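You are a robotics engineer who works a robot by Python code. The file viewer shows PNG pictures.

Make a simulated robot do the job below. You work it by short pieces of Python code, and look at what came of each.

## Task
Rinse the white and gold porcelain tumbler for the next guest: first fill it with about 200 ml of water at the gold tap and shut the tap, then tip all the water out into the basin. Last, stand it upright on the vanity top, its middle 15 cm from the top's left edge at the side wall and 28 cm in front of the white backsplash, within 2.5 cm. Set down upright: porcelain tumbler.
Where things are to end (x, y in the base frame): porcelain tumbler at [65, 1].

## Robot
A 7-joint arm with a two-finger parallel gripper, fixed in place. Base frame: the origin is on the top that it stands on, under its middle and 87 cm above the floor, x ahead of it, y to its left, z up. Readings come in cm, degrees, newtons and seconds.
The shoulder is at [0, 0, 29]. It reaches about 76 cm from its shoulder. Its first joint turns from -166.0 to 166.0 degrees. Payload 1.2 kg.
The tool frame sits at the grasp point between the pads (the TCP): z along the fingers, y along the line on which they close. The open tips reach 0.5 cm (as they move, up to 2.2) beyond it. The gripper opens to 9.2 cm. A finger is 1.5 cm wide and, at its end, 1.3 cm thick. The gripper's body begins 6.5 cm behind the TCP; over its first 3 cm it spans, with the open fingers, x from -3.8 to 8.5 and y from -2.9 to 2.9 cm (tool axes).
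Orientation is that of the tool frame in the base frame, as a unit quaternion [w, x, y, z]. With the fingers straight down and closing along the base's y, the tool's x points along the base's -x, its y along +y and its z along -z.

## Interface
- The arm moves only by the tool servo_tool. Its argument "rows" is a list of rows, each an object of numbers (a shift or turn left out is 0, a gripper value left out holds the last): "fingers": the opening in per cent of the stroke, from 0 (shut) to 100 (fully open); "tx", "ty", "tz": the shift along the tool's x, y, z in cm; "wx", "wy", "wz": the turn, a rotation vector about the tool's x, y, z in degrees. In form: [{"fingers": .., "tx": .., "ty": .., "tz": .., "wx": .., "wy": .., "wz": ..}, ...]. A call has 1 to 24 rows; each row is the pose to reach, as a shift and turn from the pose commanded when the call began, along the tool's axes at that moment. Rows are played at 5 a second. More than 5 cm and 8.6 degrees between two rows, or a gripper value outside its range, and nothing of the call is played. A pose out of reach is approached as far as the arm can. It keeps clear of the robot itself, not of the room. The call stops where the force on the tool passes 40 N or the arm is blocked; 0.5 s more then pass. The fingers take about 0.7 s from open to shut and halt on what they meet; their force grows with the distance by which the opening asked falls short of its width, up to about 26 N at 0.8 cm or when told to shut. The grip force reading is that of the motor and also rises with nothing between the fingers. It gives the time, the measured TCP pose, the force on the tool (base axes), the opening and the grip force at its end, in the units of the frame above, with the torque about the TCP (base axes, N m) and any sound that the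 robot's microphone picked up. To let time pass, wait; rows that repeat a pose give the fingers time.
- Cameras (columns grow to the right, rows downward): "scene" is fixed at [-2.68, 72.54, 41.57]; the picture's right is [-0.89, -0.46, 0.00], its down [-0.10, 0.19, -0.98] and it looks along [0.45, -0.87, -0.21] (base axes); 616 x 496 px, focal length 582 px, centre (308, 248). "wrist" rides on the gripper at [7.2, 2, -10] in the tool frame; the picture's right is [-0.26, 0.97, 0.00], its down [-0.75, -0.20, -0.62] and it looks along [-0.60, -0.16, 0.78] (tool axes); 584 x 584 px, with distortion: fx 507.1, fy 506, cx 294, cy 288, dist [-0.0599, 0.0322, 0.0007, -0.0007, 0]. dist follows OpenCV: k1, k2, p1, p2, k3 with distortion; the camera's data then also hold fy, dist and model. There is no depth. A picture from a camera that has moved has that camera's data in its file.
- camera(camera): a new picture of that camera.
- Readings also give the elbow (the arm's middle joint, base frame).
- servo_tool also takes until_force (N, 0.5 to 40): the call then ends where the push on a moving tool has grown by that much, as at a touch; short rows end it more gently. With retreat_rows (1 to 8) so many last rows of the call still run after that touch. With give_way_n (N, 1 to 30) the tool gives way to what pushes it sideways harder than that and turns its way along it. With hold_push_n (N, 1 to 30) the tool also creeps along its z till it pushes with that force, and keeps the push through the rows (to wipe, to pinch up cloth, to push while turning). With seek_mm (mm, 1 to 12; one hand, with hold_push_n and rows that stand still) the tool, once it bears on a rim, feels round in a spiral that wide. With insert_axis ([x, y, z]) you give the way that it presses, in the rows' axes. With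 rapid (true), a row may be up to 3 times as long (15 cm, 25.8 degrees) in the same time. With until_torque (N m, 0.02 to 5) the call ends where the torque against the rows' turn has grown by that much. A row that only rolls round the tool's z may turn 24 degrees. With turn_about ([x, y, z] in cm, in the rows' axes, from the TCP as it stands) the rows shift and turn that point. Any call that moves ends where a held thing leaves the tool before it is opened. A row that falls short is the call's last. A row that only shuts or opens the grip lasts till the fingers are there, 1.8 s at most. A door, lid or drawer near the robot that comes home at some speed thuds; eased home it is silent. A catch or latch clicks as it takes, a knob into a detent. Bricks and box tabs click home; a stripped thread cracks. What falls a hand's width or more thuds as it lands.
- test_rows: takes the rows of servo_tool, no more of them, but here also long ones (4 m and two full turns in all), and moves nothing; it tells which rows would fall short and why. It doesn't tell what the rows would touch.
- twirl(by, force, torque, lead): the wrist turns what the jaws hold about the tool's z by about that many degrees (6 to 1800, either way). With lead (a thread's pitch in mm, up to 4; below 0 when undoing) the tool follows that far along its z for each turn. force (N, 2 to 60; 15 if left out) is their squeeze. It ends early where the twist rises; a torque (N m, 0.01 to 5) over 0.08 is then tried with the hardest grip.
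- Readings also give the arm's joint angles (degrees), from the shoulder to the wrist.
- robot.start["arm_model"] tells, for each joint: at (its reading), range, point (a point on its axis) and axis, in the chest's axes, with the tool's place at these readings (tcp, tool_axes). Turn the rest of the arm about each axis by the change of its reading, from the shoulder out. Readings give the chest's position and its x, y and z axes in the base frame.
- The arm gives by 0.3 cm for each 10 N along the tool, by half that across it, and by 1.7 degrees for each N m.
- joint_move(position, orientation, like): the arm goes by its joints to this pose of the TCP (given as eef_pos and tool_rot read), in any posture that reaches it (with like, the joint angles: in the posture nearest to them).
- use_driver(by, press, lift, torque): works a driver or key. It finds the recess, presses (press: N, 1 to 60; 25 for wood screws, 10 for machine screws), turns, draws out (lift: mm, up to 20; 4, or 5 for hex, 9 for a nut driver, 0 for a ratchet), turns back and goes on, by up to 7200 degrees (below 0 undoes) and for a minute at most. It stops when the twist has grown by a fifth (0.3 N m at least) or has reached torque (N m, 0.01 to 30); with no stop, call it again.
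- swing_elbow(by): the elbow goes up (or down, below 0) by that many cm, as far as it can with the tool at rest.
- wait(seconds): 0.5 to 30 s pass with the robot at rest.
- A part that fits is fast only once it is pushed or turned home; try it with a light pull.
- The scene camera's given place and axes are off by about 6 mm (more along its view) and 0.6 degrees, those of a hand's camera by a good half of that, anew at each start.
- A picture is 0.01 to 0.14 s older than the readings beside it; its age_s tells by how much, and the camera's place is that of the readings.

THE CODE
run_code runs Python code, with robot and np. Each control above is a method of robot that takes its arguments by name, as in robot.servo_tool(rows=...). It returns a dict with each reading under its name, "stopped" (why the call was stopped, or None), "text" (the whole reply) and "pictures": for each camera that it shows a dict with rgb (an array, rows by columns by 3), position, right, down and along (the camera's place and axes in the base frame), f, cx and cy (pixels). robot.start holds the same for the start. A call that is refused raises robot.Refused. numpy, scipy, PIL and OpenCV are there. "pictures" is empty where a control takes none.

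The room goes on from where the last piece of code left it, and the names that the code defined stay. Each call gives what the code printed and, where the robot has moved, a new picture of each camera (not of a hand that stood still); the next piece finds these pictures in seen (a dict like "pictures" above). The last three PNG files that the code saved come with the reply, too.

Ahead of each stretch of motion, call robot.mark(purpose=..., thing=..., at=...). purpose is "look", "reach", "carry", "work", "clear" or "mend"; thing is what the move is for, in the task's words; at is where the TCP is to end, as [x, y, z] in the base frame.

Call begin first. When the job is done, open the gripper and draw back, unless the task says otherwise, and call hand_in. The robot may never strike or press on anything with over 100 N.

Request:
begin()

```text
The code runs in /workdir/runs/start0.
time_s: 0.0
eef_pos: [18.87, -19.58, 39.11]
tool_rot: [-0.001, 0.001, 1.0, -0.001]
ft_force: [-0.7, -1.1, -0.3]
torque: [-0.01, -0.03, -0.01]
width: 9.22
grip_force: 0.1
joint angles: [45.1, -5.7, -0.7, 100.9, 0.8, 84.8, -46.6]
elbow: [-0.0, -0.51, 58.39]
chest position: [-0.05, -0.04, 28.99]
chest axes: [[1.0, -0.0004, 0.0], [0.0004, 1.0, 0.0], [0.0, 0.0, 1.0]]
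at 0 s; pictures: scene, wrist
```

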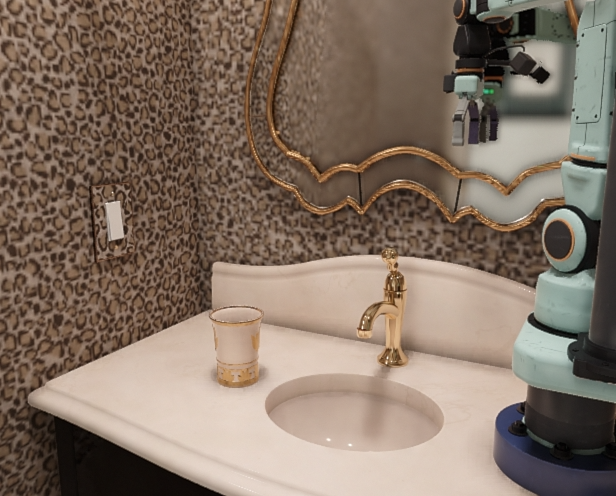

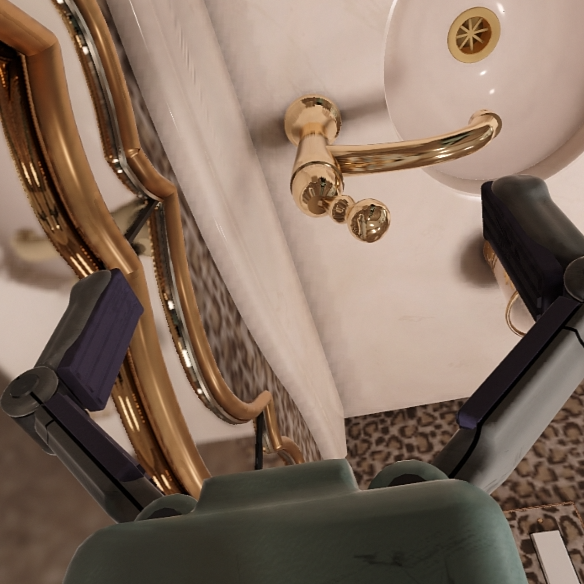

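```python
import cv2, pprint
from PIL import Image
s=robot.start
for k,v in s.items():
    if k!='pictures': print(k, v)
for c,p in s['pictures'].items():
    print(c,{k:v for k,v in p.items() if k!='rgb'})
def crop(p,box,sc,name):
    im=Image.fromarray(p['rgb'].astype(np.uint8)).crop(box)
    im=im.resize((im.width*sc,im.height*sc),Image.LANCZOS); im.save(name)
S0=s['pictures']['scene'];W0=s['pictures']['wrist']
crop(S0,(330,230,450,390),7,'a.png')
crop(S0,(180,290,300,410),8,'b.png')
crop(W0,(260,70,540,270),4,'c.png')
```

```text
stopped None
text time_s: 0.0
eef_pos: [18.87, -19.58, 39.11]
tool_rot: [-0.001, 0.001, 1.0, -0.001]
ft_force: [-0.7, -1.1, -0.3]
torque: [-0.01, -0.03, -0.01]
width: 9.22
grip_force: 0.1
joint angles: [45.1, -5.7, -0.7, 100.9, 0.8, 84.8, -46.6]
elbow: [-0.0, -0.51, 58.39]
chest position: [-0.05, -0.04, 28.99]
chest axes: [[1.0, -0.0004, 0.0], [0.0004, 1.0, 0.0], [0.0, 0.0, 1.0]]
time_s 0.0
eef_pos [18.87, -19.58, 39.11]
tool_rot [-0.001, 0.001, 1.0, -0.001]
ft_force [-0.7, -1.1, -0.3]
torque [-0.01, -0.03, -0.01]
width 9.22
grip_force 0.1
joint angles [45.1, -5.7, -0.7, 100.9, 0.8, 84.8, -46.6]
elbow [-0.0, -0.51, 58.39]
chest position [-0.05, -0.04, 28.99]
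chest axes [[1.0, -0.0004, 0.0], [0.0004, 1.0, 0.0], [0.0, 0.0, 1.0]]
arm_model {'at': [45.13, -5.73, -0.71, 100.92, 0.79, 84.81, -46.6], 'range': [[-164.0, 164.0], [-84.0, 118.0], [-147.0, 147.0], [2.0, 147.0], [-84.0, 84.0], [-115.0, 115.0], [-172.0, 172.0]], 'point': [[0.0, 0.0, -10.0], [0.0, 0.0, 0.0], [-0.61, 0.62, 8.66], [0.04, -0.09, 29.16], [15.21, -15.72, 30.19], [18.91, -19.63, 29.7], [18.91, -19.63, 22.7]], 'axis': [[0.0, 0.0, -1.0], [0.7087, 0.7055, 0.0], [-0.0704, 0.0707, 0.995], [0.7174, 0.6967, 0.0012], [-0.0622, 0.0658, -0.9959], [0.7268, 0.6868, 0.0], [0.0, 0.0, -1.0]], 'slides': [False, False, False, False, False, False, False], 'tcp': [18.91, -19.63, 10.1], 'tool_axes': [[-1.0, 0.0005, 0.0], [0.0005, 1.0, 0.0], [0.0, 0.0, -1.0]]}
scene {'position': array([-2.68, 72.54, 41.57]), 'right': array([-0.8854, -0.4648,  0.    ]), 'down': array([-0.0973,  0.1853, -0.9779]), 'along': array([ 0.4545, -0.8658, -0.2093]), 'f': 582.5, 'cx': 308.0, 'cy': 248.0, 'age_s': 0.11}
wrist {'position': array([ 11.71, -17.71,  49.05]), 'right': array([ 0.262 ,  0.965 , -0.0013]), 'down': array([ 0.7536, -0.2038,  0.625 ]), 'along': array([ 0.603 , -0.1648, -0.7806]), 'f': 507.1, 'cx': 294.0, 'cy': 288.0, 'fy': 506.0, 'dist': array([-0.0599,  0.0322,  0.0007, -0.0007,  0.    ]), 'model': 'radial', 'age_s': 0.118}
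at 0 s; pictures: a.png, b.png, c.png
```

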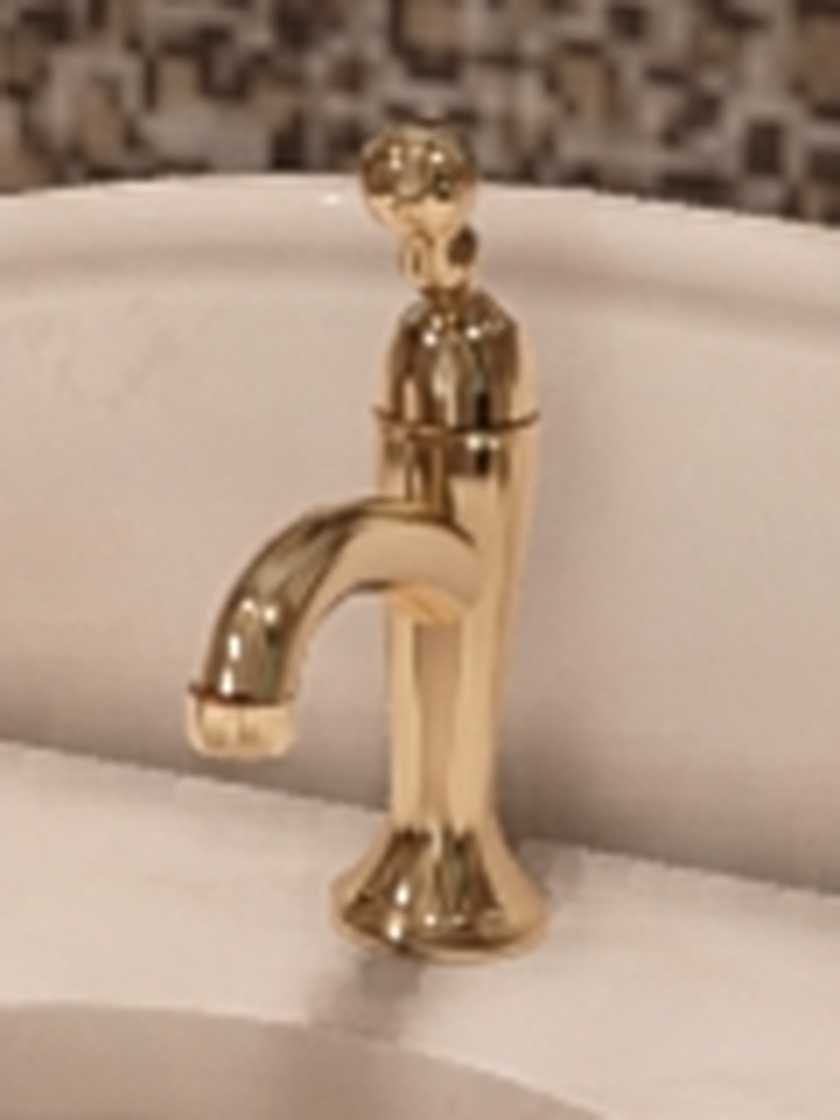

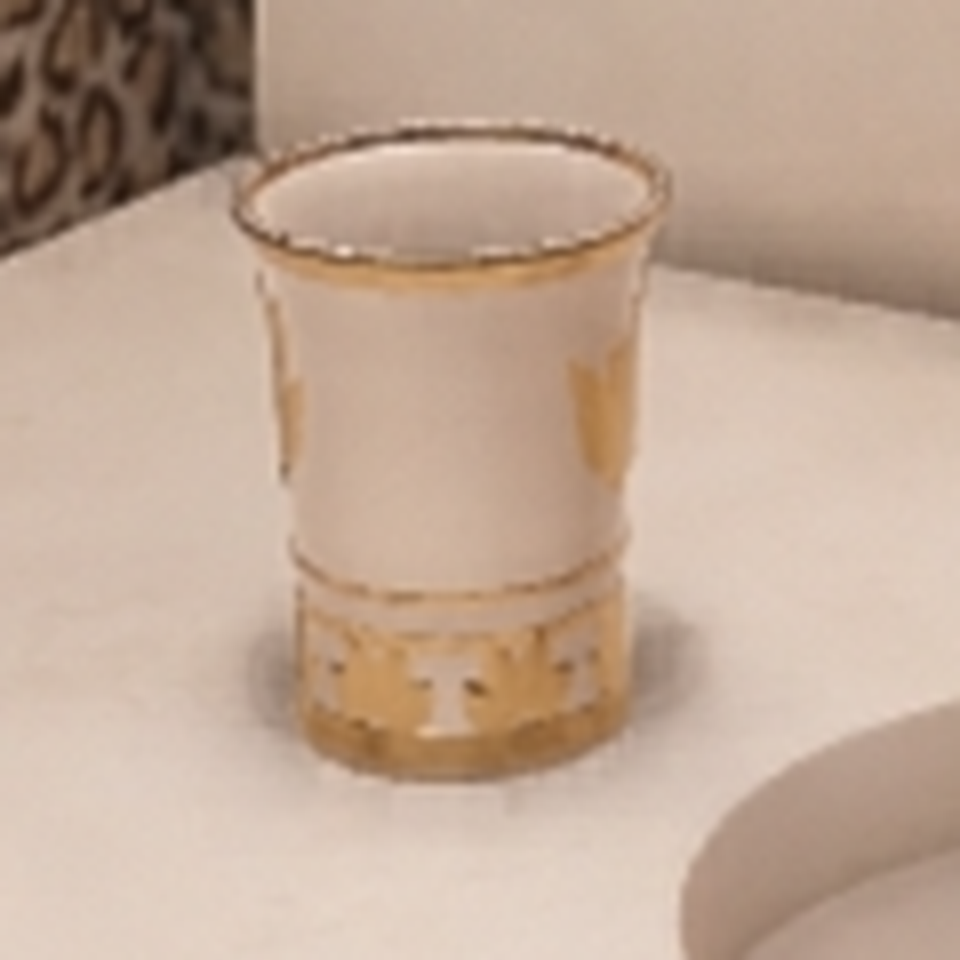

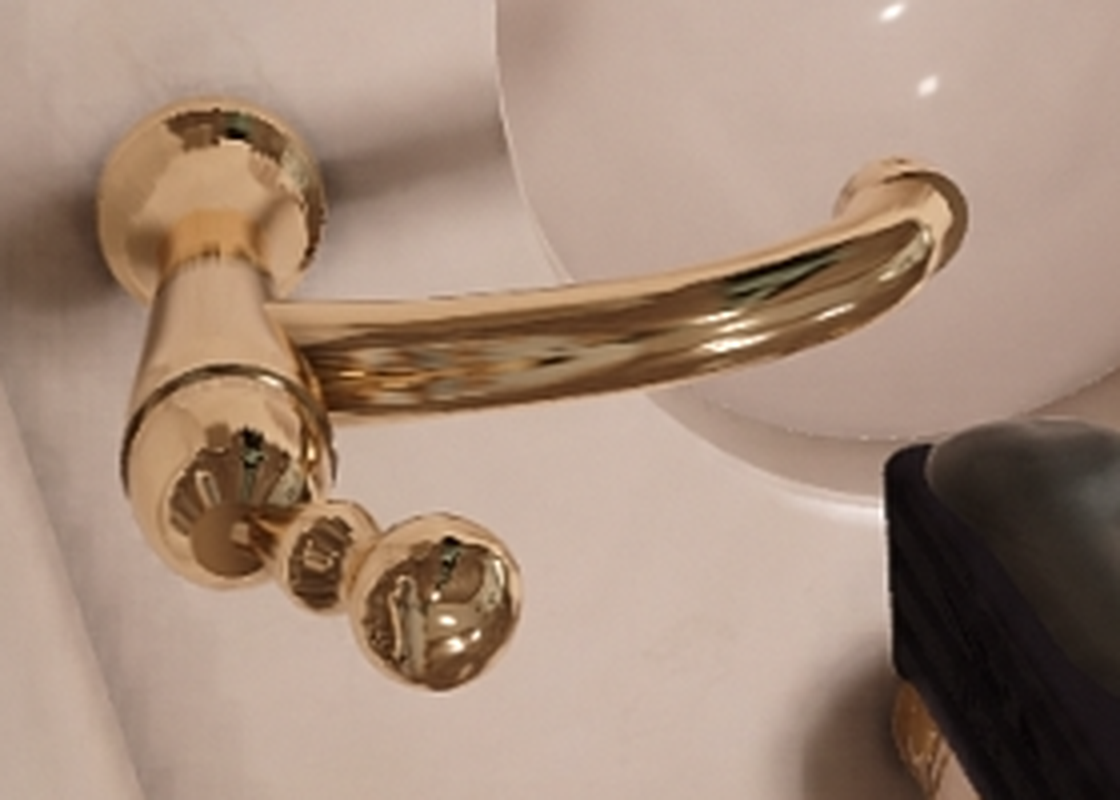

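```python
np.set_printoptions(precision=2,suppress=True)
def ray(p,u,v):
    if 'dist' in p:
        K=np.array([[p['f'],0,p['cx']],[0,p['fy'],p['cy']],[0,0,1]])
        x,y=cv2.undistortPoints(np.array([[[u,v]]],float),K,np.array(p['dist']))[0,0]
    else: x,y=(u-p['cx'])/p['f'],(v-p['cy'])/p['f']
    d=np.array(p['along'])+x*np.array(p['right'])+y*np.array(p['down'])
    return np.array(p['position'],float),d/np.linalg.norm(d)
def proj(p,X):
    X=np.atleast_2d(X)-p['position']
    x=X@p['right']/(X@p['along']);y=X@p['down']/(X@p['along'])
    if 'dist' in p:
        k1,k2,p1,p2,k3=p['dist'];r2=x*x+y*y;g=1+k1*r2+k2*r2*r2
        x,y=x*g+2*p1*x*y+p2*(r2+2*x*x),y*g+p1*(r2+2*y*y)+2*p2*x*y
    return np.stack([p['cx']+p['f']*x,p['cy']+p.get('fy',p['f'])*y],1)
def onz(p,u,v,z=0):
    o,d=ray(p,u,v);return o+d*(z-o[2])/d[2]
def tri(*obs):
    A=np.zeros((3,3));b=np.zeros(3);rs=[ray(*o) for o in obs]
    for o,d in rs:
        M=np.eye(3)-np.outer(d,d);A+=M;b+=M@o
    X=np.linalg.solve(A,b)
    return X,[round(float(np.linalg.norm(np.cross(X-o,d))),2) for o,d in rs]
a=lambda x,y:(S0,330+x/7,230+y/7); c=lambda x,y:(W0,260+x/4,70+y/4); b=lambda x,y:(S0,180+x/8,290+y/8)
print('ball',tri(a(418,178),c(436,601)))
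print('bead',tri(a(438,255),c(328,556)))
print('dome top',tri(a(455,295),c(230,538)))
print('ring',tri(a(457,415),c(230,465)))
print('base',tri(a(441,915),c(212,207)))
print('spout ring',tri(a(245,692),c(910,222)))
print('spout end',tri(a(240,740),c(888,208)))
print('basin')
for u,v in [(265,405),(444,418),(330,373),(380,451),(350,450),(300,377),(400,385)]: print(onz(S0,u,v,0))
for u,v in [(384,70),(390,20),(400,137),(480,196),(570,165)]: print(onz(W0,u,v,0))
print('cup',onz(*b(465,715)),onz(*b(300,715)),onz(*b(632,705)),onz(*b(465,780)))
print('corner',onz(S0,211,310),onz(S0,30,395),onz(W0,345,418))
for z in (-8,-10,-12,-14,-16): print('drain',onz(W0,474,35,z))
```

```text
ball (array([ 29.47, -17.56,  20.17]), [0.25, 0.25])
bead (array([ 29.49, -19.21,  17.91]), [0.25, 0.25])
dome top (array([ 29.56, -20.91,  16.48]), [0.19, 0.19])
ring (array([ 29.51, -20.84,  13.49]), [0.33, 0.33])
base (array([ 29.42, -20.76,   0.22]), [0.25, 0.25])
spout ring (array([29.37, -7.04, 10.65]), [0.22, 0.22])
spout end (array([29.5 , -7.13,  9.48]), [0.22, 0.22])
basin
[40.72  3.83 -0.  ]
[15.76 -4.79  0.  ]
[ 37.01 -11.12   0.  ]
[20.83  7.65  0.  ]
[24.37  9.24  0.  ]
[40.77 -7.34 -0.  ]
[ 24.93 -12.21   0.  ]
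[ 26.66 -13.16   0.  ]
[ 22.56 -11.95   0.  ]
[ 33.55 -12.65   0.  ]
[42.46 -5.1   0.  ]
[41.12  4.36  0.  ]
cup [49.42 -1.76  0.  ] [52.45 -0.16  0.  ] [46.62 -3.78  0.  ] [47.69  0.77  0.  ]
corner [ 75.79 -29.42   0.  ] [75.02 18.11  0.  ] [ 76.94 -27.2    0.  ]
drain [27.96 -2.73 -8.  ]
drain [ 28.53  -2.2  -10.  ]
drain [ 29.1   -1.68 -12.  ]
drain [ 29.67  -1.15 -14.  ]
drain [ 30.24  -0.63 -16.  ]
at 0 s; pictures: none, as the robot has not moved
```

```python
def avg(cam,n=6):
    ps=[robot.camera(camera=cam)['pictures'][cam] for i in range(n)]
    p=dict(ps[0]);p['rgb']=np.mean([q['rgb'].astype(float) for q in ps],0);return p
S1=avg('scene');W1=avg('wrist')
def enh(p,box,sc,name,lo=None,hi=None):
    im=p['rgb'][box[1]:box[3],box[0]:box[2]].astype(float)
    g=im.mean(2)
    if lo is None: lo,hi=np.percentile(g,[25,99.5])
    im=np.clip((g-lo)/(hi-lo),0,1)*255
    Image.fromarray(im.astype(np.uint8)).resize((im.shape[1]*sc,im.shape[0]*sc),Image.BICUBIC).save(name)
enh(W1,(370,0,584,210),5,'a.png',140,200)
enh(S1,(255,360,455,465),6,'b.png',130,215)
crop(W1,(0,0,584,584),2,'c.png')
print(np.abs(S1['rgb']-S0['rgb']).mean(), robot.camera(camera='scene')['text'])
```

```text
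0.6929376207349996 taken
at 0 s; pictures: a.png, b.png, c.png
```

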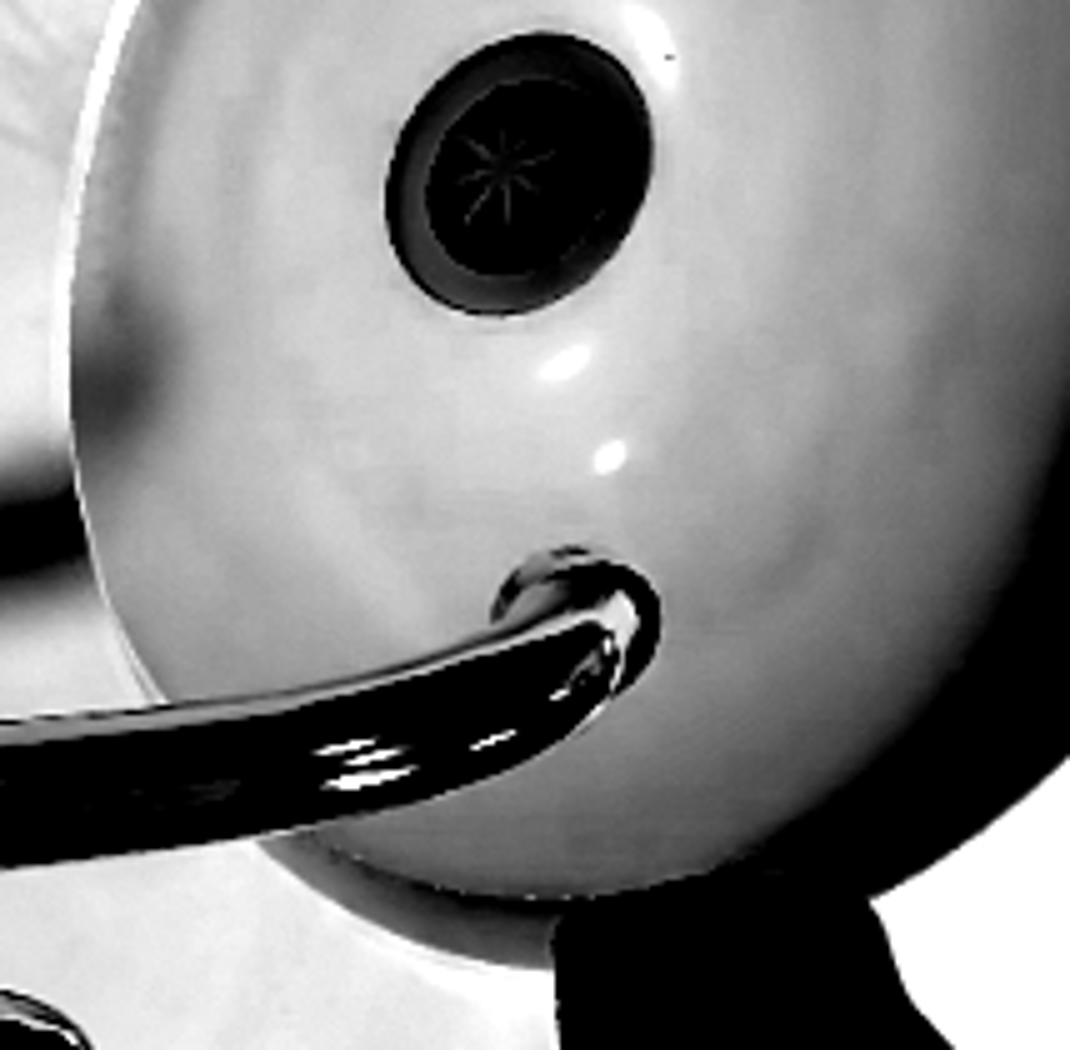

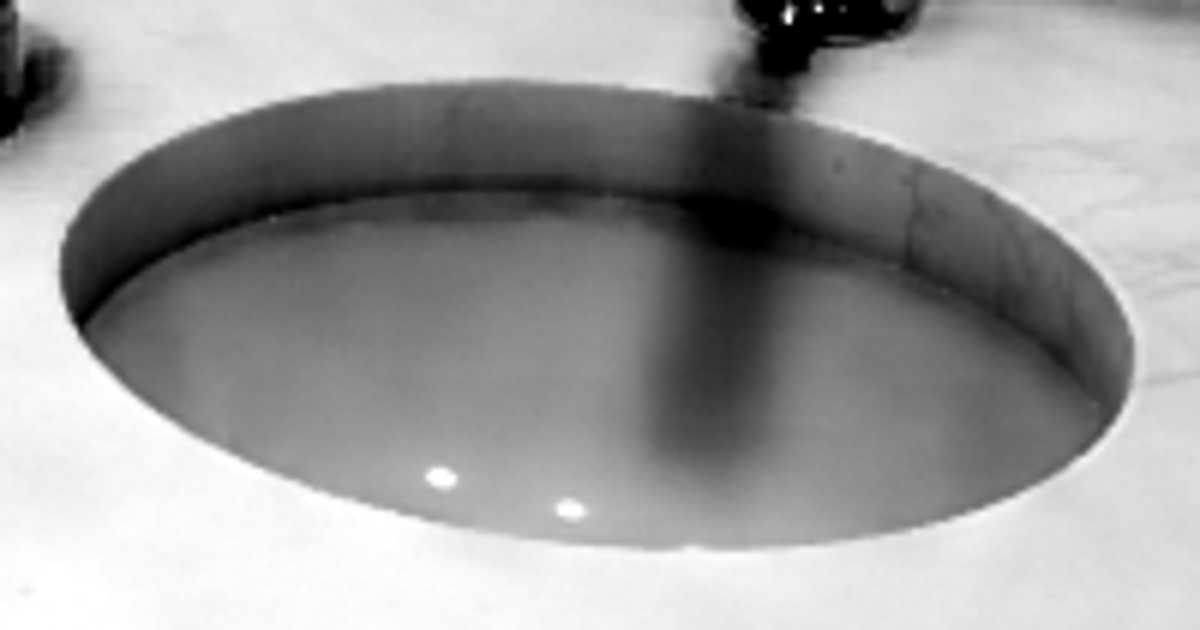

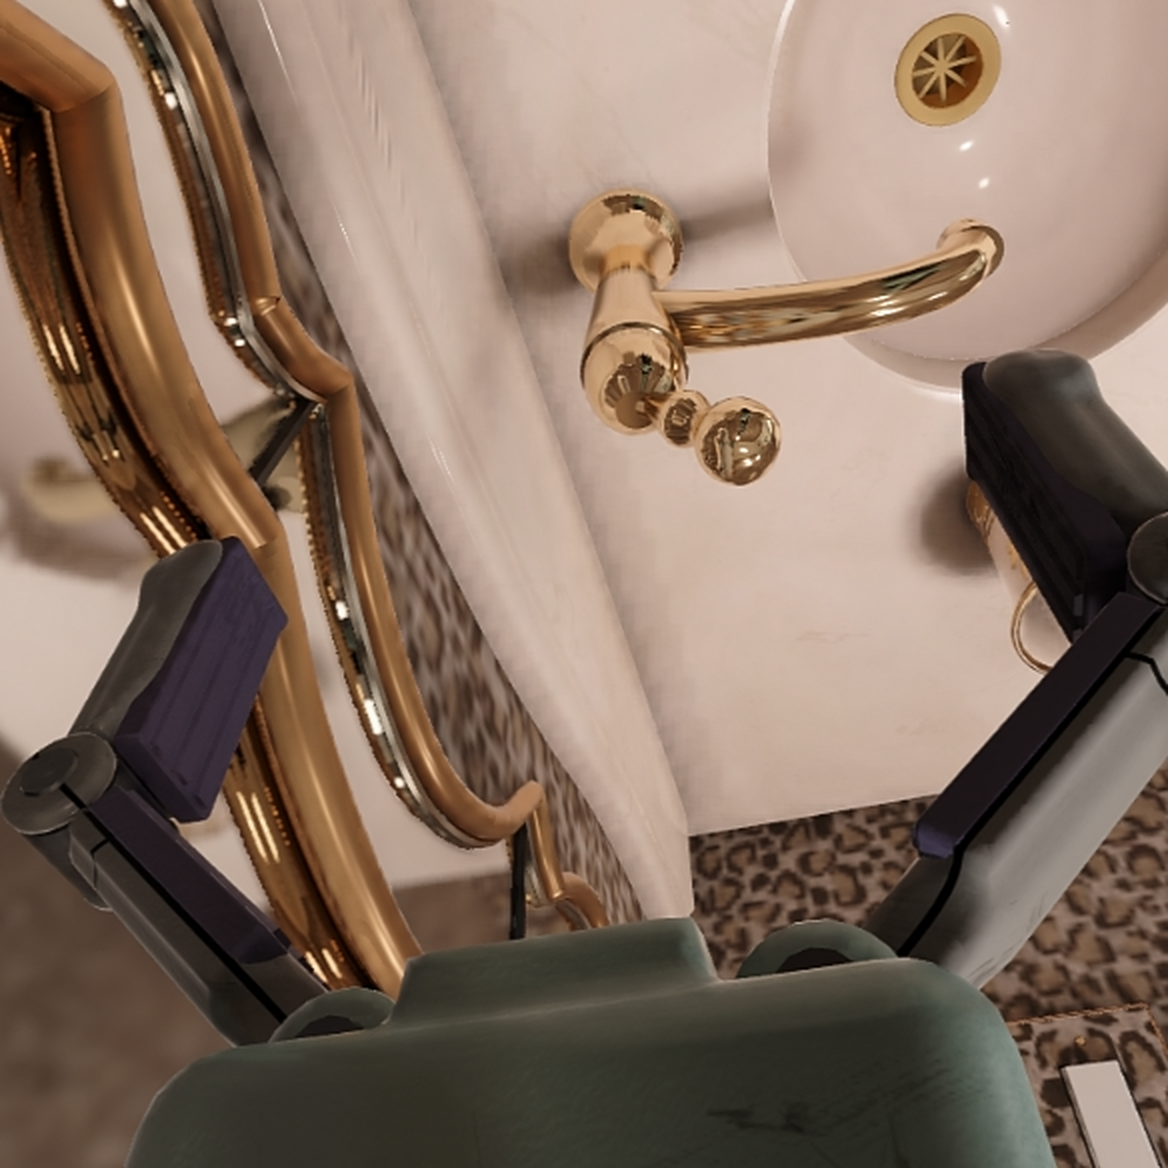

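```python
from scipy.optimize import least_squares
from scipy.spatial.transform import Rotation as Rot, Slerp
from PIL import ImageDraw
th=np.linspace(0,2*np.pi,721)
def circ(cx,cy,z,r,ry=None): return np.stack([cx+r*np.cos(th),cy+(ry or r)*np.sin(th),z+0*th],1)
def dist_curve(p,C,pts):
    uv=proj(p,C);return np.array([np.min(np.linalg.norm(uv-q,axis=1)) for q in pts])
B=lambda L:[(180+x/8,290+y/8) for x,y in L]
rim=B([(234,205),(670,188),(450,126),(450,267),(300,152),(600,143),(300,252),(600,246)])
bot=B([(465,780),(380,772),(550,768),(303,730),(630,722)])
f=lambda x:np.r_[dist_curve(S1,circ(x[0],x[1],x[2],x[3]),rim),dist_curve(S1,circ(x[0],x[1],0,x[4]),bot)]
r=least_squares(f,[49.5,-1.7,11,4.4,3.4]);print(r.x,r.fun)
cx_,cy_=r.x[:2]
for y,xl,xr in [(290,260,645),(350,273,638),(400,279,634),(480,286,628),(545,290,630),(600,296,627),(700,299,632)]:
    out=[]
    for xx in (xl,xr):
        o,d=ray(*b(xx,y));t=((np.array([cx_,cy_])-o[:2])@d[:2])/(d[:2]@d[:2]);X=o+t*d
        out+= [X[2],np.linalg.norm(X[:2]-[cx_,cy_])]
    print(np.array(out))
E=lambda L:[(255+x/6,360+y/6) for x,y in L]
bs=E([(60,270),(500,80),(1135,360),(700,548),(200,130),(900,152),(1060,245),(300,485),(130,392),(1000,510)])
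r=least_squares(lambda x:dist_curve(S1,circ(x[0],x[1],0,x[2],x[3]),bs),[29.5,-1.5,13.5,11]);print('basin scene',r.x,r.fun)
bw=[(370+x/5,y/5) for x,y in [(60,330),(110,20),(72,180),(85,540),(150,700),(290,880),(420,960),(520,975),(900,890),(1050,775)]]
r=least_squares(lambda x:dist_curve(W1,circ(x[0],x[1],0,x[2],x[3]),bw),[29.5,-1.5,13.5,11]);print('basin wrist',r.x,r.fun)
print('backsplash foot',[onz(W1,u/2,v/2) for u,v in [(415,10),(500,280),(590,540),(688,835)]])
print('side wall',[onz(W1,u/2,v/2) for u,v in [(700,835),(920,797)]])
am=s['arm_model'];ch=np.array(s['chest position'])
PT=np.array(am['point'])+ch;AX=np.array(am['axis']);AX/=np.linalg.norm(AX,axis=1)[:,None];Q0=np.array(am['at']);RG=np.array(am['range'])
T0=np.array(am['tcp'])+ch;R0=np.array(am['tool_axes']).T
def fk(q):
    R=np.eye(3);t=np.zeros(3);pts=[]
    for i in range(7):
        pts.append(R@PT[i]+t)
        Ri=Rot.from_rotvec(AX[i]*np.radians(q[i]-Q0[i])).as_matrix()
        t=R@(PT[i]-Ri@PT[i])+t;R=R@Ri
    return R@T0+t,R@R0,np.array(pts)
print(fk(np.zeros(7)))
```

```text
[49.61 -2.14 11.19  4.41  3.48] [0.07 0.21 0.32 0.04 0.24 0.28 0.08 0.34 0.06 0.25 0.15 0.1  0.21]
[9.38 3.96 9.02 3.83]
[8.08 3.75 7.72 3.67]
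[6.99 3.66 6.64 3.56]
[5.25 3.58 4.89 3.41]
[3.83 3.54 3.45 3.43]
[2.61 3.46 2.24 3.34]
[0.4  3.47 0.   3.41]
basin scene [28.71 -1.48 13.55 11.53] [0.12 0.67 0.21 0.81 0.24 0.44 0.59 0.27 0.16 0.68]
basin wrist [28.99 -1.75 14.08 11.74] [0.57 0.13 0.24 0.61 0.86 0.35 1.42 0.66 0.27 0.3 ]
backsplash foot [array([ 17.25, -27.03,   0.  ]), array([ 29.94, -27.32,   0.  ]), array([ 46.94, -27.22,  -0.  ]), array([ 76.77, -27.33,   0.  ])]
side wall [array([ 77.02, -26.42,   0.  ]), array([76.93, -9.39,  0.  ])]
(array([ -0.04,  -0.04, 104.6 ]), array([[ 1., -0., -0.],
       [ 0.,  1.,  0.],
       [ 0., -0.,  1.]]), array([[-0.05, -0.04, 18.99],
       [-0.05, -0.04, 28.99],
       [-0.05, -0.03, 37.69],
       [ 2.95, -0.04, 58.  ],
       [-0.04, -0.04, 79.59],
       [-0.04, -0.04, 85.  ],
       [-0.04, -0.04, 92.  ]]))
at 0 s; pictures: none, as the robot has not moved
```

```python
box=(420,0,580,160);sc=6
im=Image.fromarray(S1['rgb'].astype(np.uint8)).crop(box).resize((160*sc,160*sc),Image.LANCZOS);d=ImageDraw.Draw(im)
for x in range(-6,15,2):
    for z in range(-20,3,2):
        u,v=proj(S1,T0+R0@np.array([x,0,z]))[0];u=(u-box[0])*sc;v=(v-box[1])*sc
        d.ellipse([u-2,v-2,u+2,v+2],fill='red' if x==0 or z==0 else 'yellow')
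im.save('a.png')
def Rside(yaw,pitch,roll=0):
    y,p=np.radians([yaw,pitch]);z=np.array([np.cos(y)*np.cos(p),np.sin(y)*np.cos(p),-np.sin(p)])
    x=np.array([np.cos(y)*np.sin(p),np.sin(y)*np.sin(p),np.cos(p)])
    return np.stack([x,np.cross(z,x),z],1)@Rot.from_euler('z',roll,degrees=True).as_matrix()
def ik(P,R,q0,w=0.01):
    def f(q):
        p,r,_=fk(q);return np.r_[p-P,Rot.from_matrix(r@R.T).as_rotvec()*30,w*(q-q0)]
    r=least_squares(f,np.clip(q0,RG[:,0]+.1,RG[:,1]-.1),bounds=(RG[:,0],RG[:,1]));return r.x,np.linalg.norm(r.fun[:6])
q=Q0.copy()
for nm,P,R in [('tap',[29.5,-17.6,21],Rside(90,90)),('tap b',[29.5,-17.6,21],Rside(-90,50)),('tap c',[29.5,-17.6,21],Rside(0,60)),('cup',[49.6,-2.1,6.3],Rside(0,22)),('cup-30',[49.6,-2.1,6.3],Rside(-30,22)),('fill0',[29.5,-7,2.5],Rside(-15,22)),('fill',[29.5,-7,2.5],Rside(-45,22)),('fill',[29.5,-7,2.5],Rside(-70,22)),('place',[65,1,6.3],Rside(0,22))]:
    for q7 in (-150,0,150):
        q0=np.array([0,30,0,100,0,0,q7]);q,e=ik(np.array(P),R,q0)
        print(nm,q,round(e,2),fk(q)[2][3])
```

```text
tap [  48.39   45.24   46.12   71.67  -84.    115.   -172.  ] 17.44 [ 16.22 -15.1   47.93]
tap [ 25.23  18.    -7.11 112.15  -3.38  49.91  60.56] 0.02 [10.46 -5.4  55.66]
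tap [ 12.65  19.2  -23.66 112.01 -11.77  49.69  63.93] 0.03 [11.53 -3.87 55.48]
tap b [  -4.67   20.2    -8.56  125.32   41.58   25.04 -114.81] 0.02 [12.74  0.56 55.19]
tap b [ -10.68   20.63  -15.98  125.48   38.59   25.36 -114.07] 0.04 [12.8   1.54 55.12]
tap b [  7.24  58.02 -93.57 147.   -81.95 -19.8  172.  ] 23.79 [23.88 -6.1  44.51]
tap c [ -23.99   56.09 -100.84  111.2   -84.     13.43 -172.  ] 9.87 [22.85  6.93 45.64]
tap c [ 29.79   9.75 -18.22 132.79 -25.45  14.74 144.4 ] 0.04 [ 6.19 -4.69 57.09]
tap c [ 27.66   9.86 -20.52 132.75 -25.87  14.75 144.61] 0.02 [ 6.31 -4.56 57.09]
cup [ -10.56   62.85  -17.15  115.22   -7.78  -64.85 -172.  ] 0.05 [26.77  4.06 39.67]
cup [ 52.84  88.73  53.71 115.14 -13.98 -58.14 100.02] 0.07 [ 19.42 -21.72  27.86]
cup [  9.76  61.55   4.19 115.15 -13.03 -63.43 161.94] 0.03 [26.53 -4.38 40.17]
cup-30 [ -24.23   67.46   -6.75  105.19   52.48  -30.75 -113.85] 0.04 [25.57 11.1  37.36]
cup-30 [ -44.28   75.27  -34.12  106.8    32.86  -22.83 -100.58] 0.02 [21.66 18.78 33.96]
cup-30 [ 43.54 108.45  73.27 107.79  -1.66 -94.58 100.41] 0.08 [ 21.68 -16.72  18.99]
fill0 [ -21.47   89.35  -31.96  146.11  -39.16 -111.86 -172.  ] 1.4 [27.55  9.11 26.77]
fill0 [-64.11 118.   -21.73 144.61  84.   -40.78  -8.27] 0.82 [11.56 21.34 12.91]
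fill0 [  18.65   80.01    5.91  144.85   -1.44 -112.58  172.  ] 0.56 [27.61 -9.05 31.08]
fill [-49.06  84.55 -10.82 136.45  62.19 -18.45 -53.47] 0.08 [19.48 21.61 28.81]
fill [-52.77  85.51 -13.94 136.63  57.77 -18.13 -52.77] 0.02 [18.16 22.73 28.35]
fill [  54.63   97.82   41.03  137.28   -5.   -115.    132.55] 4.33 [ 18.01 -22.08  22.8 ]
fill [-39.54  75.04  -5.67 121.73  58.22   8.32 -68.28] 0.04 [22.34 18.06 33.59]
fill [-48.56  76.6  -15.68 122.43  46.51  10.6  -65.63] 0.02 [19.67 21.08 32.9 ]
fill [  65.89  114.08   55.31  124.21   -0.75 -115.    125.7 ] 10.72 [ 12.74 -22.56  15.59]
place [  -7.2    74.92  -10.06   70.04    0.65  -32.28 -168.95] 0.02 [28.56  3.05 33.68]
place [ 32.31  99.58  72.67  69.94   5.71 -36.67 103.01] 0.03 [ 25.53 -12.82  23.28]
place [  4.95  74.98  11.19  70.03   2.6  -32.7  170.62] 0.02 [28.67 -1.94 33.66]
at 0 s; pictures: a.png
```

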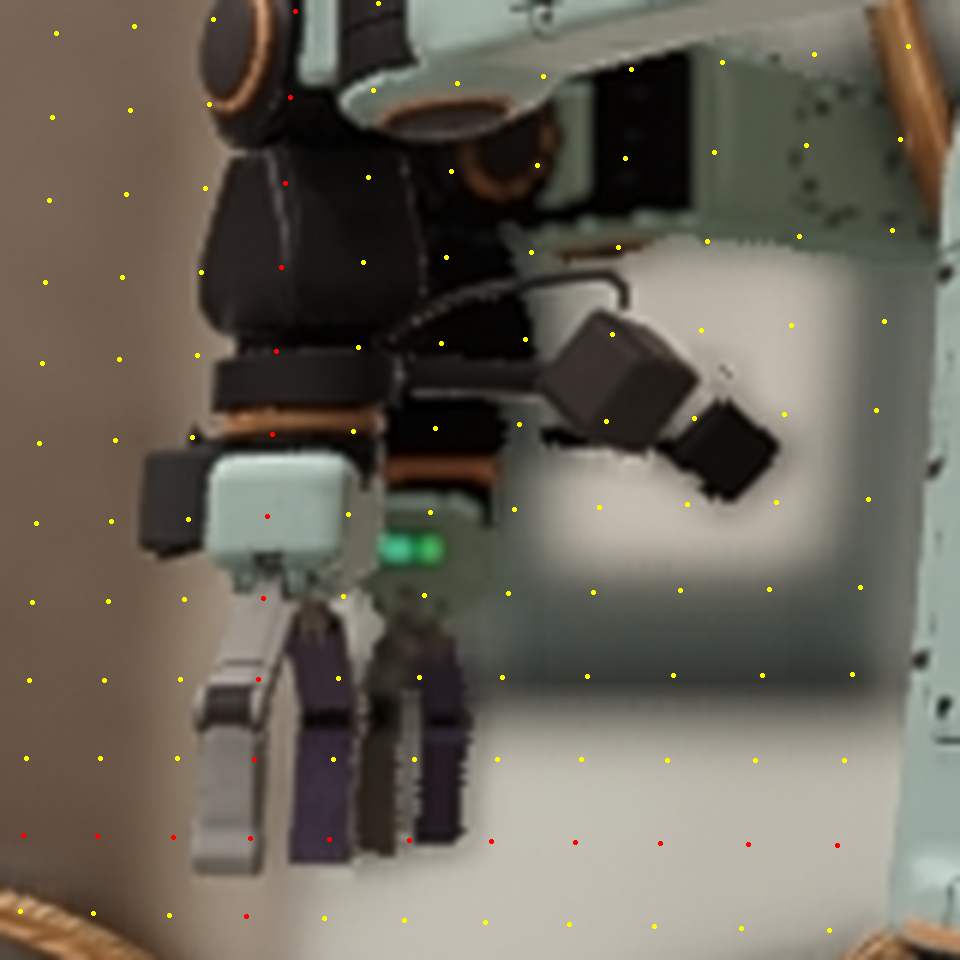

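```python
from scipy.interpolate import CubicSpline, PchipInterpolator
def q2R(q): return Rot.from_quat([q[1],q[2],q[3],q[0]]).as_matrix()
st={'P':np.array(s['eef_pos']),'R':q2R(s['tool_rot']),'q':np.array(s['joint angles']),'last':s}
def ease(n,k=0.35):
    t=np.linspace(0,1,2001);v=np.minimum(1,np.minimum(t,1-t)/k);v=np.sin(v*np.pi/2)**1.3
    c=np.cumsum(v);c=(c-c[0])/(c[-1]-c[0]);return np.interp(np.arange(1,n+1)/n,t,c)
def bez(pts,ss):
    pts=np.array(pts,float);t=np.linspace(0,1,400)
    P=np.repeat(pts[None],400,0)
    while P.shape[1]>1: P=P[:,:-1]*(1-t)[:,None,None]+P[:,1:]*t[:,None,None]
    P=P[:,0];L=np.r_[0,np.cumsum(np.linalg.norm(np.diff(P,axis=0),axis=1))];L/=L[-1]
    return np.stack([np.interp(ss,L,P[:,i]) for i in range(3)],1)
def path(pts,Ra,Rb,n,k=0.35,rs=(0,1)):
    ss=ease(n,k);P=bez(pts,ss);R=Slerp([0,1],Rot.from_matrix([Ra,Rb]))(np.clip((ss-rs[0])/(rs[1]-rs[0]),0,1)).as_matrix()
    return list(zip(P,R))
def rows_of(tr,fing=None,P0=None,R0_=None):
    P0=st['P'] if P0 is None else P0;Rr=st['R'] if R0_ is None else R0_
    out=[]
    for i,(P,R) in enumerate(tr):
        t=Rr.T@(P-P0);w=Rot.from_matrix(Rr.T@R).as_rotvec(degrees=True)
        r=dict(zip(['tx','ty','tz','wx','wy','wz'],[round(float(v),3) for v in np.r_[t,w]]))
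        if fing is not None: r['fingers']=float(fing[i] if hasattr(fing,'__len__') else fing)
        out.append(r)
    return out
def go(tr,fing=None,quiet=False,**kw):
    r=robot.servo_tool(rows=rows_of(tr,fing),**kw)
    st['last']=r;st['q']=np.array(r['joint angles'])
    if r['stopped']: st['P']=np.array(r['eef_pos']);st['R']=q2R(r['tool_rot'])
    else: st['P'],st['R']=tr[-1]
    if not quiet or r['stopped']:
        print(r['text']);print('err',np.array(r['eef_pos'])-tr[-1][0],Rot.from_matrix(q2R(r['tool_rot'])@tr[-1][1].T).as_rotvec(degrees=True))
    return r
HS=[([8.3,2.3,-11.2],2.5),([4,1,-11.4],1),([0,0,-8.3],3.2),([-2.6,0,-8],1.9),([0,0,-13],3.2),([0,0,-19.6],4.5),([0,5.2,0],1),([0,-5.2,0],1),([0,5.2,-3],1),([0,-5.2,-3],1)]
def check(tr,q=None,step=2):
    q=st['q'] if q is None else q
    for i,(P,R) in enumerate(tr):
        q,e=ik(P,R,q);pts=fk(q)[2]
        C=np.array([P+R@np.array(c_) for c_,_ in HS]);rr=np.array([r for _,r in HS])
        if i%step==0 or i==len(tr)-1: print(i,P,q.round(0),round(e,2),'ymin %.1f zmin %.1f'%((C[:,1]-rr).min(),(C[:,2]-rr).min()),'elb',pts[3].round(0))
    d=[np.linalg.norm(tr[i+1][0]-tr[i][0]) for i in range(len(tr)-1)];a_=[np.degrees(Rot.from_matrix(tr[i+1][1]@tr[i][1].T).magnitude()) for i in range(len(tr)-1)]
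    print('max step',max(d),max(a_));return q
BALL=np.array([29.5,-17.56,20.15]);RT=Rside(-90,54)
pre=BALL-RT[:,2]*5.5
tr1=path([st['P'],[22,-12,35],pre-RT[:,2]*5,pre],st['R'],RT,18)
check(tr1)
f1=np.interp(np.arange(18),[0,12],[100,58])
print(robot.test_rows(rows=rows_of(tr1,f1))['text'])
```

```text
0 [ 18.91 -19.48  39.06] [ 46.  -6.   1. 101.   3.  85. -48.] 0.01 ymin -25.7 zmin 38.0 elb [-0.  0. 58.]
2 [ 19.38 -18.48  38.47] [ 52.  -7.  11. 103.  12.  83. -58.] 0.02 ymin -24.6 zmin 37.3 elb [ 0.  1. 58.]
4 [ 20.54 -16.62  37.11] [ 57.  -7.  26. 106.  26.  80. -73.] 0.02 ymin -22.6 zmin 35.7 elb [ 1.  1. 58.]
6 [ 22.31 -14.74  35.18] [ 56.  -5.  38. 109.  40.  73. -87.] 0.02 ymin -20.2 zmin 33.6 elb [ 2.  1. 58.]
8 [ 24.33 -13.42  32.99] [ 51.   1.  45. 111.  52.  65. -98.] 0.01 ymin -18.1 zmin 31.3 elb [ 3. -1. 58.]
10 [ 26.42 -12.75  30.57] [  43.    7.   47.  113.   60.   56. -107.] 0.01 ymin -16.4 zmin 29.0 elb [ 6. -2. 57.]
12 [ 28.3  -12.85  27.96] [  37.   13.   47.  116.   63.   46. -114.] 0.0 ymin -15.9 zmin 26.6 elb [ 8. -4. 57.]
14 [ 29.32 -13.62  25.75] [  35.   17.   47.  119.   63.   37. -119.] 0.0 ymin -16.4 zmin 24.6 elb [10. -4. 56.]
16 [ 29.5  -14.26  24.69] [  35.   18.   46.  121.   62.   33. -122.] 0.0 ymin -16.9 zmin 23.7 elb [10. -5. 56.]
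17 [ 29.5  -14.33  24.6 ] [  35.   18.   46.  122.   62.   32. -122.] 0.0 ymin -17.0 zmin 23.6 elb [10. -5. 56.]
max step 1.6351611040683465 7.480431914886723
every row is in reach
at 0 s; pictures: scene, wrist
```

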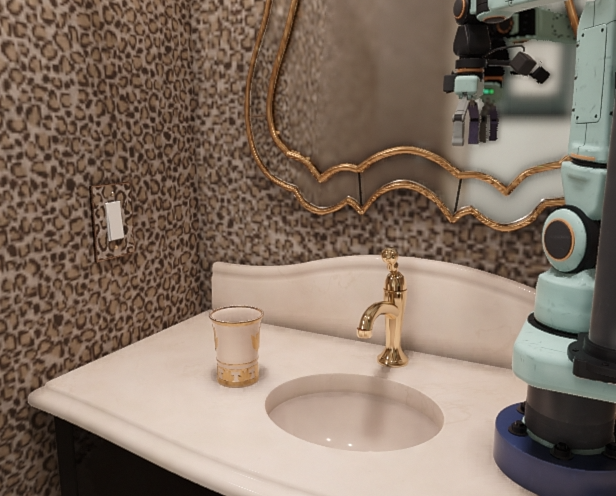

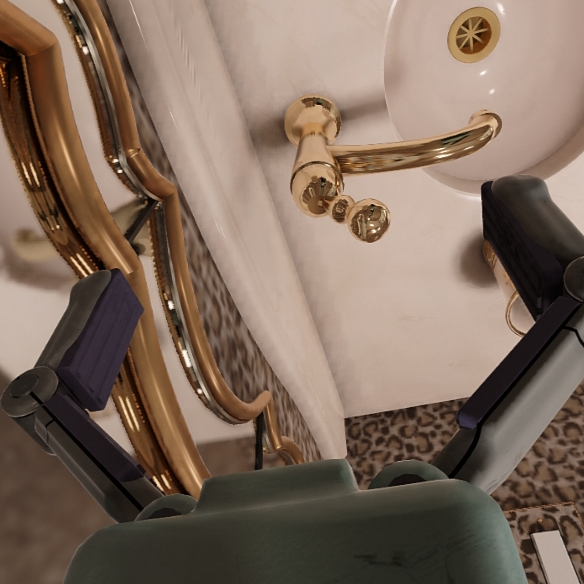

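```python
robot.mark(purpose='reach',thing='gold tap lever',at=[29.5,-17.2,20.7])
r=go(tr1,f1)
print(r.keys())
```

```text
time_s: 4.2
eef_pos: [29.58, -14.22, 24.65]
tool_rot: [0.218, 0.673, -0.673, 0.216]
ft_force: [-0.1, 0.0, -0.5]
torque: [-0.02, 0.02, 0.0]
width: 5.28
grip_force: 0.0
joint angles: [39.3, 19.7, 51.7, 121.1, 65.2, 32.1, -122.8]
elbow: [10.61, -5.44, 55.74]
joints allow a turn about the tool's z of: [290.0, -50.0]
chest position: [-0.05, -0.04, 28.99]
chest axes: [[1.0, 0.0, 0.0], [0.0, 1.0, 0.0], [0.0, 0.0, 1.0]]
err [0.08 0.11 0.05] [ 0.26  0.15 -0.05]
dict_keys(['stopped', 'text', 'time_s', 'eef_pos', 'tool_rot', 'ft_force', 'torque', 'width', 'grip_force', 'joint angles', 'elbow', "joints allow a turn about the tool's z of", 'chest position', 'chest axes', 'pictures'])
at 4 s; pictures: scene, wrist
```

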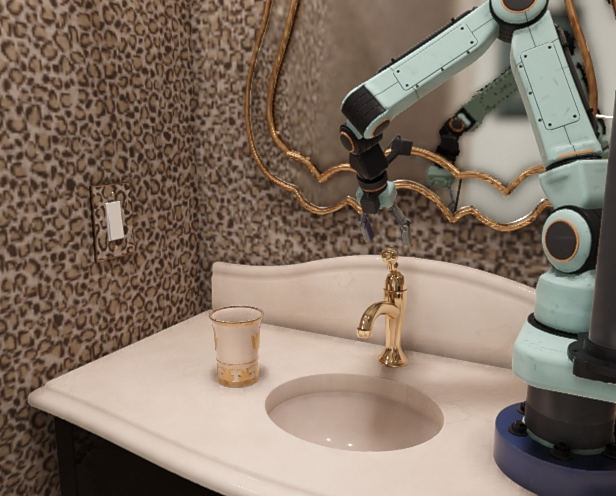

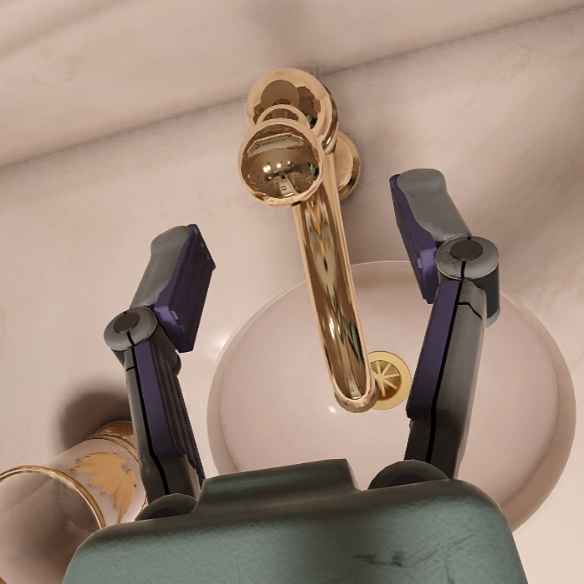

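```python
W2=seen['wrist'];S2=seen['scene']
print('ball',tri((W2,281,162.5),c(436,601)),tri((W2,281,162.5),c(436,601),a(418,178)))
print('dometop',tri((W2,280,96),c(230,538)))
print('spout',tri((W2,355.5,391),c(910,222)),tri((W2,355.5,391),c(910,222),a(245,692)))
print('drain',tri((W2,382,380),(W0,474,35)))
def overlay(p,curves,name,sc=2,box=None):
    box=box or (0,0,p['rgb'].shape[1],p['rgb'].shape[0])
    im=Image.fromarray(p['rgb'].astype(np.uint8)).crop(box);im=im.resize((im.width*sc,im.height*sc),Image.LANCZOS);d=ImageDraw.Draw(im)
    for C,col in curves:
        for u,v in proj(p,C[::8] if len(C)>100 else C):
            u=(u-box[0])*sc;v=(v-box[1])*sc;d.ellipse([u-1,v-1,u+1,v+1],fill=col)
    im.save(name)
overlay(W2,[(circ(50.1,-1.8,11.2,4.41),'red'),(circ(50.1,-1.8,0,3.48),'blue'),(circ(29.3,-1.6,0,13.8,11.7),'green')],'a.png')
crop(W2,(220,50,380,220),6,'b.png');crop(W2,(0,400,180,584),5,'c.png')
```

```text
ball (array([ 29.85, -17.76,  20.28]), [0.28, 0.28]) (array([ 29.71, -17.83,  20.1 ]), [0.36, 0.32, 0.38])
dometop (array([ 29.77, -21.09,  16.84]), [0.28, 0.28])
spout (array([30.09, -6.96,  9.56]), [0.28, 0.28]) (array([29.65, -7.28, 10.49]), [0.42, 0.33, 0.37])
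drain (array([ 29.23,  -1.84, -12.48]), [0.28, 0.28])
at 4 s; pictures: a.png, b.png, c.png
```

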